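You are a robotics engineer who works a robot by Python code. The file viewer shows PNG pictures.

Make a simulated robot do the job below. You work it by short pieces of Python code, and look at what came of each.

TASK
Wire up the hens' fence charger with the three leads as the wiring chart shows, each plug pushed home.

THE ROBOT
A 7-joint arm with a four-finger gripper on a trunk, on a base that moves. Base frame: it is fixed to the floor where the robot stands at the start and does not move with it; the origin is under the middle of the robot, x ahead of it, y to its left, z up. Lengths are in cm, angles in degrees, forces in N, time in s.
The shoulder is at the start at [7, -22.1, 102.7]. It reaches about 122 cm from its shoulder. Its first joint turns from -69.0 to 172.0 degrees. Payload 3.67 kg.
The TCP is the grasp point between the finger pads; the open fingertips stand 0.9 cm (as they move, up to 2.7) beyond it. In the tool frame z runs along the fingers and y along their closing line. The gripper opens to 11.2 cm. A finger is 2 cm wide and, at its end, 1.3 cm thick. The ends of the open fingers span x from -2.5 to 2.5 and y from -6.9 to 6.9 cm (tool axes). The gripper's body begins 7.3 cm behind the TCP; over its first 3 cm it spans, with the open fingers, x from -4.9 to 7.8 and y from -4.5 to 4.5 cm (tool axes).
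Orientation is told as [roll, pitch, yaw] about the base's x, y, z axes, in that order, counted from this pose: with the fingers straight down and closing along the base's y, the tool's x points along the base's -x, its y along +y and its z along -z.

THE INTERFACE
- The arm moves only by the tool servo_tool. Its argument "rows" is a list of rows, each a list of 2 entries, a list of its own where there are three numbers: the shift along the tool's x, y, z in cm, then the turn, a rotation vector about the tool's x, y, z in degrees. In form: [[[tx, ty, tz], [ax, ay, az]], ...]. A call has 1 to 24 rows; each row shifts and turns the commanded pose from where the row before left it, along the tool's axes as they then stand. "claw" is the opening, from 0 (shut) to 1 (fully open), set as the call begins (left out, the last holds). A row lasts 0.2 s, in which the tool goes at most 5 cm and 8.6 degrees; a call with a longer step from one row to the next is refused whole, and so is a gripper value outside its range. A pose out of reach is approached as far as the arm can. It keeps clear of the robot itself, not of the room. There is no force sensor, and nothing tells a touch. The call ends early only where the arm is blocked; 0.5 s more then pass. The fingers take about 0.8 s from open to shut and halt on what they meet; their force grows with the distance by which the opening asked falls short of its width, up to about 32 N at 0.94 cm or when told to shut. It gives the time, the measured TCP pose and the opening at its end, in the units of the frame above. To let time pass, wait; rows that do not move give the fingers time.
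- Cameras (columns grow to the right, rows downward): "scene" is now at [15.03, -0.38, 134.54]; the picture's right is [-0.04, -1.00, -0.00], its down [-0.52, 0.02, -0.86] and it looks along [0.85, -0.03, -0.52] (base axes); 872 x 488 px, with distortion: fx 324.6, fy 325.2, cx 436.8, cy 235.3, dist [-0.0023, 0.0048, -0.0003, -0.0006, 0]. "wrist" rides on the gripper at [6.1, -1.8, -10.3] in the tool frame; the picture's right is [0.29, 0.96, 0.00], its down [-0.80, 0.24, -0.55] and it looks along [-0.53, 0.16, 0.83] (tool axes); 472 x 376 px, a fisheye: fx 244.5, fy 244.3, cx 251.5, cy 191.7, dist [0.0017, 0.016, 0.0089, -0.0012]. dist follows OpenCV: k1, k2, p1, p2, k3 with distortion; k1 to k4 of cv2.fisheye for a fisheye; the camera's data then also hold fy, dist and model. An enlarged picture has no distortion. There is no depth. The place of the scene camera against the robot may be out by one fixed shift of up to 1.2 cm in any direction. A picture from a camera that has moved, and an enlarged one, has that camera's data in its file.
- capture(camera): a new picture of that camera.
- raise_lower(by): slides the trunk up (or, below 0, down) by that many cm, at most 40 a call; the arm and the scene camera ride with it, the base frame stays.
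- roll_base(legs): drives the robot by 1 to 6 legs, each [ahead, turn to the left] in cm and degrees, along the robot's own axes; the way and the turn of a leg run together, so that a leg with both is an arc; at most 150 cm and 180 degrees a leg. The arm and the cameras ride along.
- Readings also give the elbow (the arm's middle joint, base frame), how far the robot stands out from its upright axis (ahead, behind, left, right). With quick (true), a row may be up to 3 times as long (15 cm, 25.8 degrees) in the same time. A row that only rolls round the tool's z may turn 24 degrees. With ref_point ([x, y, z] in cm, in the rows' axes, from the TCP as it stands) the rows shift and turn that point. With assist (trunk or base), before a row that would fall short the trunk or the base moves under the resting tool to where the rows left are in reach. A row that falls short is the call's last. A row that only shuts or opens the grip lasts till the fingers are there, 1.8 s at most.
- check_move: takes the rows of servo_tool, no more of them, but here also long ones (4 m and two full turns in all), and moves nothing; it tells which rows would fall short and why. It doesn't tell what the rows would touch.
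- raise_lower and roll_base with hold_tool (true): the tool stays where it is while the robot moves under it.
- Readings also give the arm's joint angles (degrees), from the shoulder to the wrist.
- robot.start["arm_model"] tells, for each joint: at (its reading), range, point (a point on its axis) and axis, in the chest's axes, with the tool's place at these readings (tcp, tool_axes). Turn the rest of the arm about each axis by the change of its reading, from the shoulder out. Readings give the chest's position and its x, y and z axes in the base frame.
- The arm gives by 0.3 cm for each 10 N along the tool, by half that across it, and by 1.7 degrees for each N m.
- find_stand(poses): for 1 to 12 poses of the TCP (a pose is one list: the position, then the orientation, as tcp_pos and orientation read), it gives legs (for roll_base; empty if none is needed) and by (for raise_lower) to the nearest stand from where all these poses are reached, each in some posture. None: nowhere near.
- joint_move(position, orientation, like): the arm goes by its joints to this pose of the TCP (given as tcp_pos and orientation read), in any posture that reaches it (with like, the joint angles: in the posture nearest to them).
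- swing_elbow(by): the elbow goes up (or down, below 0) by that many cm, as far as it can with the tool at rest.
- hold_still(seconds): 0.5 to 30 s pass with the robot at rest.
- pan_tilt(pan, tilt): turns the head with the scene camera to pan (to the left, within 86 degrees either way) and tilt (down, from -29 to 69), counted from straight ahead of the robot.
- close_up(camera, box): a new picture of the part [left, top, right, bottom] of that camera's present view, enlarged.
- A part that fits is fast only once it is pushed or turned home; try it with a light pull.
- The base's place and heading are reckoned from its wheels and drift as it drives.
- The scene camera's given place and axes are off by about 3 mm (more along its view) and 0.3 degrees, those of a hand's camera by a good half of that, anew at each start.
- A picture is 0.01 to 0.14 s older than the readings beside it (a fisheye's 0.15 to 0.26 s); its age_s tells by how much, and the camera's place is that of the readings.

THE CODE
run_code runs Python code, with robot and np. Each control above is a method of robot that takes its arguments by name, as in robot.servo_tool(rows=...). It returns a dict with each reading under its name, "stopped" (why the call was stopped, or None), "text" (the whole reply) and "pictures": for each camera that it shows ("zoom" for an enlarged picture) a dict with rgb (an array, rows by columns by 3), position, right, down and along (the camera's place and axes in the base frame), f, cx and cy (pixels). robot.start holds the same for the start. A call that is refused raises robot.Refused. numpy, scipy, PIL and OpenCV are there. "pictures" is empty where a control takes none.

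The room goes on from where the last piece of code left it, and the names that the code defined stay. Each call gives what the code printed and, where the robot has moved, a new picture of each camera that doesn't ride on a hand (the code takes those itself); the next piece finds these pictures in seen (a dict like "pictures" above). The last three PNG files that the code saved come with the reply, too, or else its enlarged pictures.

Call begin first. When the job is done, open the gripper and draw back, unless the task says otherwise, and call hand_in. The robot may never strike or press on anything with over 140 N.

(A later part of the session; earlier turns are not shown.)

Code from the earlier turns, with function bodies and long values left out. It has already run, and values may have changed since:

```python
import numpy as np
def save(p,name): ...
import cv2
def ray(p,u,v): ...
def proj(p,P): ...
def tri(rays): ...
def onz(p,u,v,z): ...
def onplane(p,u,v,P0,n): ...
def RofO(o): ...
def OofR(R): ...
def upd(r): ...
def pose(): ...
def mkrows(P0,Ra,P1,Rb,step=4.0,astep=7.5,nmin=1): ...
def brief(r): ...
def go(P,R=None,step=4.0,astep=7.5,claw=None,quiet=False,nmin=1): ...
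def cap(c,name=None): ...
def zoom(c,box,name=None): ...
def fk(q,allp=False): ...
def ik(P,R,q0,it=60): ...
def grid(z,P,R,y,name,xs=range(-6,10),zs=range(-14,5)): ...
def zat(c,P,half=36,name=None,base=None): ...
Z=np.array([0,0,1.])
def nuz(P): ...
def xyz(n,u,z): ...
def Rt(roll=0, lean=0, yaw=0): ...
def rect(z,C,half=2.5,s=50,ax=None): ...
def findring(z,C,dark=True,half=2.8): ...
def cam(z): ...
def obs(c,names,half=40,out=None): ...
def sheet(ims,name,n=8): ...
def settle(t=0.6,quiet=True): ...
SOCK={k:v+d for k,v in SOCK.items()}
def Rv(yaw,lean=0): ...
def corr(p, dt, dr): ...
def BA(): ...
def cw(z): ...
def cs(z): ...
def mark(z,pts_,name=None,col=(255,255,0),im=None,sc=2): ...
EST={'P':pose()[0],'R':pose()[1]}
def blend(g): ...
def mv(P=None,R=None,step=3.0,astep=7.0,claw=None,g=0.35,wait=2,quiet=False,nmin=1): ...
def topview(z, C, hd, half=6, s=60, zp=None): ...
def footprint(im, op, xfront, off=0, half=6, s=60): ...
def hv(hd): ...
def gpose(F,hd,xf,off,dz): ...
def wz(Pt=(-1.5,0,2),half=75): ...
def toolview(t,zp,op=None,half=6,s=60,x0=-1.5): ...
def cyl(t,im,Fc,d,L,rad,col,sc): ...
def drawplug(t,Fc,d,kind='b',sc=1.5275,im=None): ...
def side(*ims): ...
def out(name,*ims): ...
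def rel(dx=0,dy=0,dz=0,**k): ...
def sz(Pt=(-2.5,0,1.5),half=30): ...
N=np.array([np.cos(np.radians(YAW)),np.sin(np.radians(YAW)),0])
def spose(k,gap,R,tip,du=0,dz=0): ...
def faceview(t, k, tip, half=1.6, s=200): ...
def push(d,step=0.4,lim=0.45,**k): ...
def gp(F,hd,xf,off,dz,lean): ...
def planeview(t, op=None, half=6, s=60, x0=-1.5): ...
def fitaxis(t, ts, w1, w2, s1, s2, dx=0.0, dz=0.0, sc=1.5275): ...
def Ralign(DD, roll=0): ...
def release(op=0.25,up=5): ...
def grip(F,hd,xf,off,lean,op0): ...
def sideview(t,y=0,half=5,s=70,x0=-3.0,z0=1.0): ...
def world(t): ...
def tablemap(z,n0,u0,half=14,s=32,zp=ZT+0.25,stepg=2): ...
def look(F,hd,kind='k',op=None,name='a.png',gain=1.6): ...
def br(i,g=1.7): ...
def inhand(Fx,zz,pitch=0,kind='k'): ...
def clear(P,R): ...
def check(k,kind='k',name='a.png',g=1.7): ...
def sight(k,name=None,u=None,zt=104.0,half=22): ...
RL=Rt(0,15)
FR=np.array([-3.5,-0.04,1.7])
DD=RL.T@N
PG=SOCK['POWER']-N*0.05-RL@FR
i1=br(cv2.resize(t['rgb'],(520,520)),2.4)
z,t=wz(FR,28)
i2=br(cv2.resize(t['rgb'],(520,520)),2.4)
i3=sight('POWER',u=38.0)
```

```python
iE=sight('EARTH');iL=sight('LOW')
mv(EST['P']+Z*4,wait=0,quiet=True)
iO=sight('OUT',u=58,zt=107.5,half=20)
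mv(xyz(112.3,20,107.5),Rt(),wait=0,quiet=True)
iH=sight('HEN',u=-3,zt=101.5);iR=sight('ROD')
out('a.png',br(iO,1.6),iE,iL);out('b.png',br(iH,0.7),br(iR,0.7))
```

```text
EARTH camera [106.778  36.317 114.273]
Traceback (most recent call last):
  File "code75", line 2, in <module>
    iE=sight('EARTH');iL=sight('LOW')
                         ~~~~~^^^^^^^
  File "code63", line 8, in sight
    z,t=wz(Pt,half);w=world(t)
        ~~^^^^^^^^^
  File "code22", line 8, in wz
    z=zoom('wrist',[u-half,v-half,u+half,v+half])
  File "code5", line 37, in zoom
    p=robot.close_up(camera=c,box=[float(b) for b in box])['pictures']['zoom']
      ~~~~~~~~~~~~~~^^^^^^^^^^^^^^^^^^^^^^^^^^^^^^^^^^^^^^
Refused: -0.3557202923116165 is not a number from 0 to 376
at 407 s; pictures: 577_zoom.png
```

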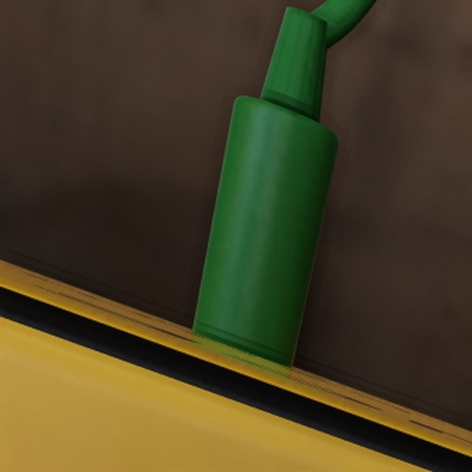

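```python
iL=sight('LOW',half=19)
mv(EST['P']+Z*4,wait=0,quiet=True)
iO=sight('OUT',u=58,zt=107.5,half=19)
mv(xyz(112.3,20,107.5),Rt(),wait=0,quiet=True)
iH=sight('HEN',u=3,zt=101.5,half=22);iR=sight('ROD',u=-11,zt=101.5,half=22)
out('a.png',br(iO,1.6),iE,iL);out('b.png',br(iH,0.8),br(iR,0.8))
```

```text
LOW camera [106.778  36.317 114.273]
OUT camera [106.778  56.348 117.85 ]
HEN camera [106.67    1.31  111.745]
ROD camera [106.717 -12.72  111.789]
at 422 s; pictures: scene, a.png, b.png
```

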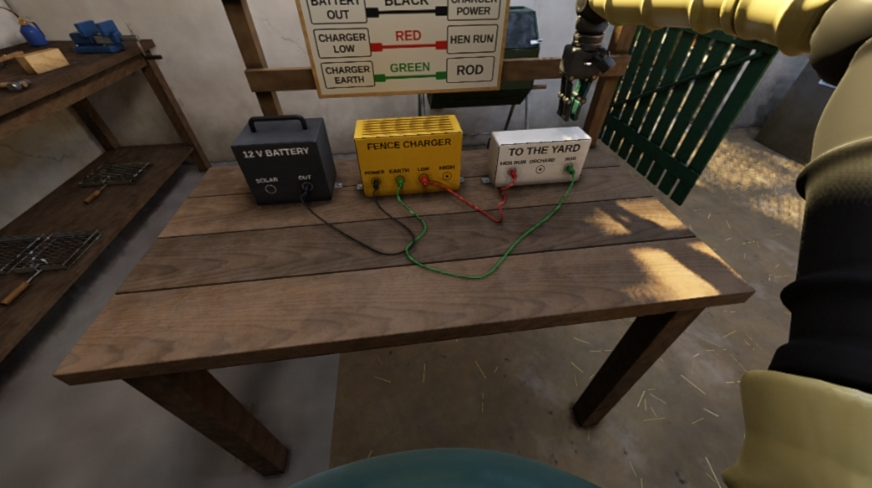

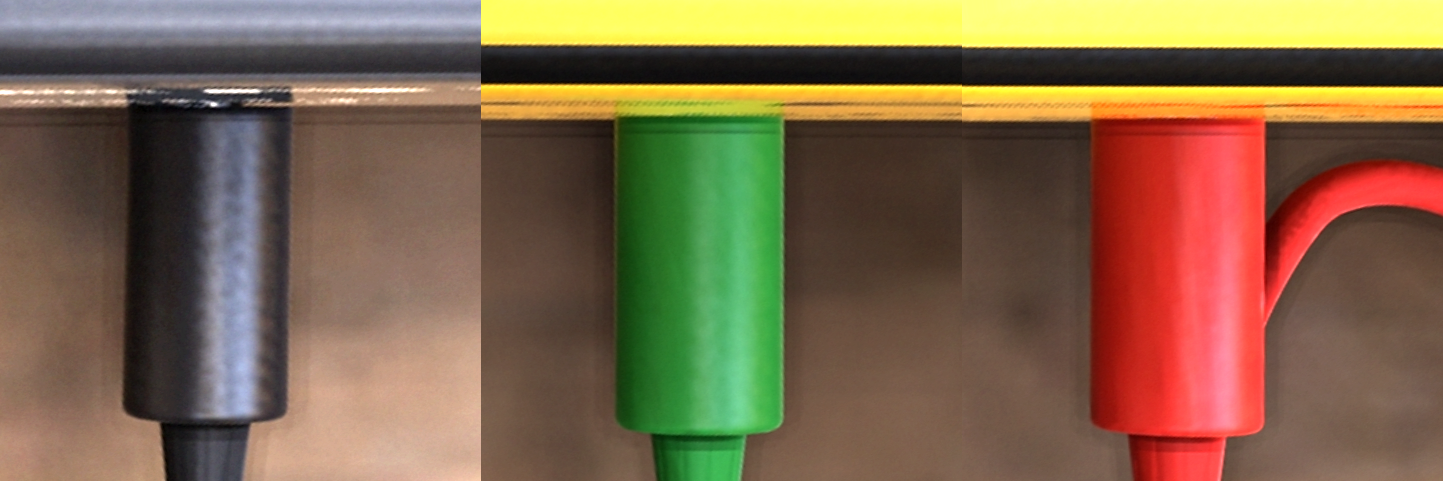

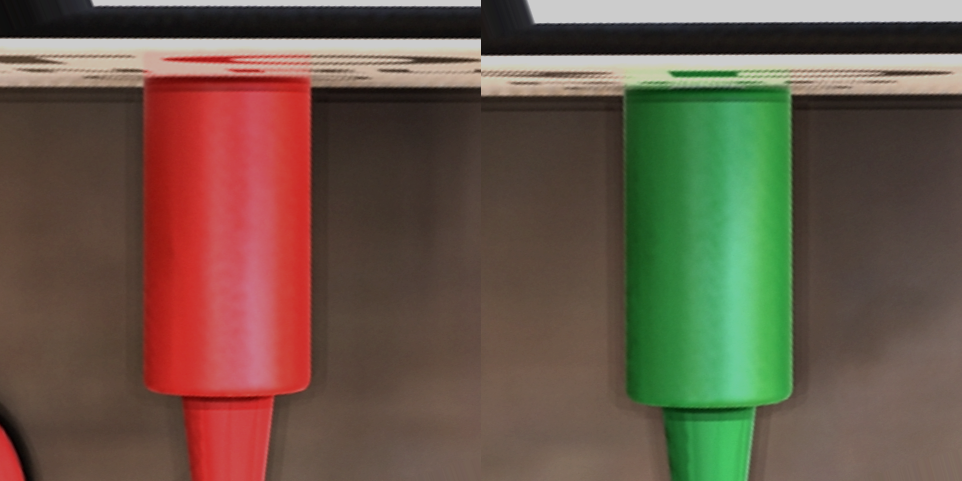

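```python
r=upd(robot.hold_still(seconds=0.5));brief(r)
EST['P'],EST['R']=pose()
mv(EST['P']+Z*6-N*8,wait=0,quiet=True)
mv(xyz(78,-8,122),Rt(),claw=1.0,wait=3)
settle(5,quiet=False)
zoom('scene',[215,100,420,220],'a.png')
zoom('scene',[400,105,605,225],'b.png')
zoom('scene',[220,0,620,300],'c.png');print('ok')
```

```text
t 422.8 pos [103.04, -45.87, 101.41] ori [0.1, 0.1, -18.6] open 1.13 q [126.9, 36.2, 38.7, 60.2, -51.3, -83.9, 9.2]  
t 427.8 nuz [ 77.97  -7.78 121.88] err nuz [-0.03  0.22 -0.12] aerr [ 0.1 -0.2  0.2] open 11.17 q [167.5, 58.1, 39.0, 102.8, -53.3, -103.2, 32.3]
t 432.8 pos [71.57, -31.91, 121.82] ori [0.1, -0.2, -18.1] open 11.17 q [167.6, 58.2, 39.0, 102.9, -53.3, -103.2, 32.2]  
ok
at 433 s; pictures: scene, a.png, b.png, c.png
```

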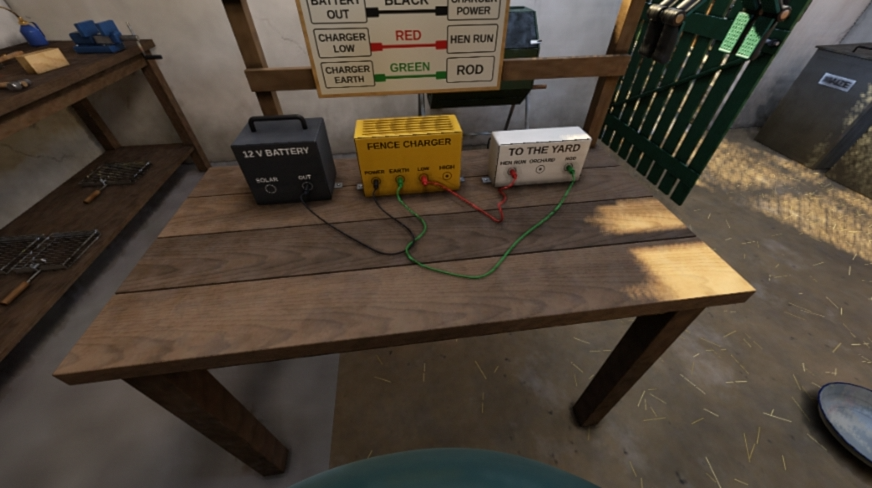

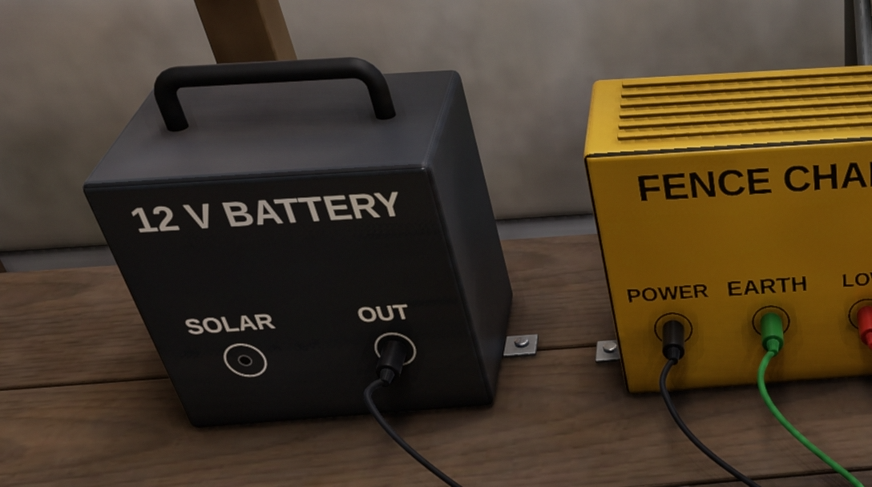

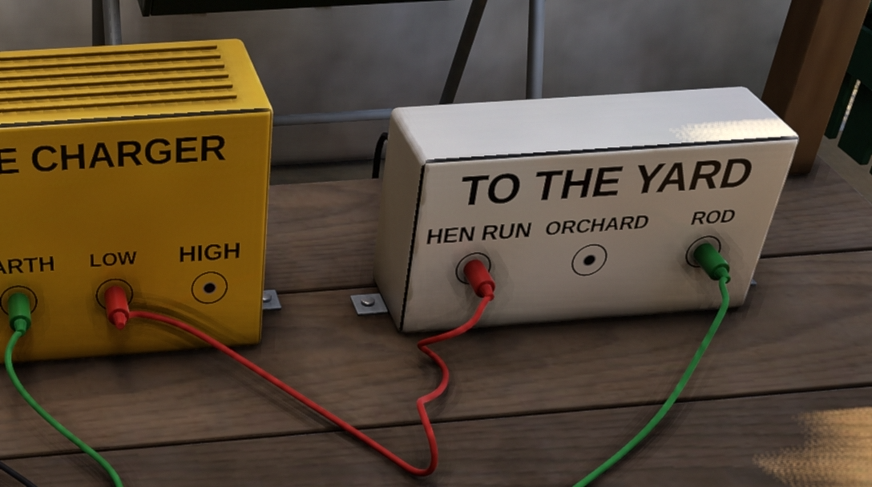

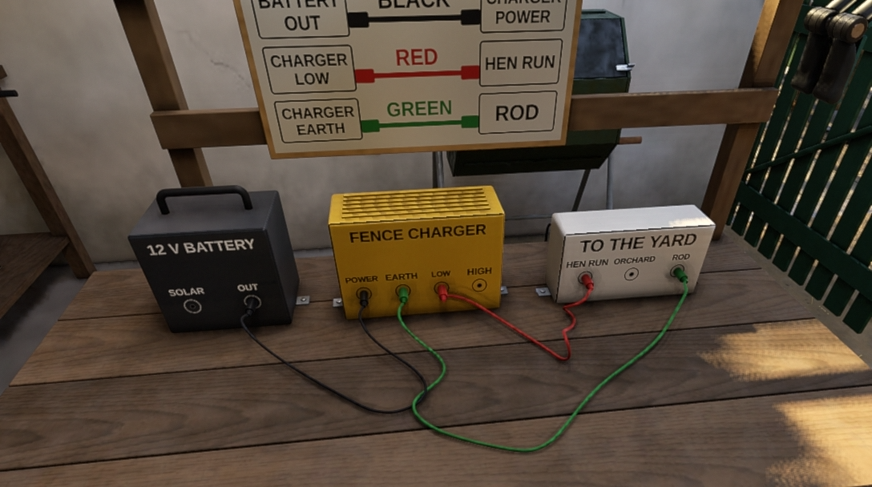

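Request:
hand_in()

```text
Handed in.
```

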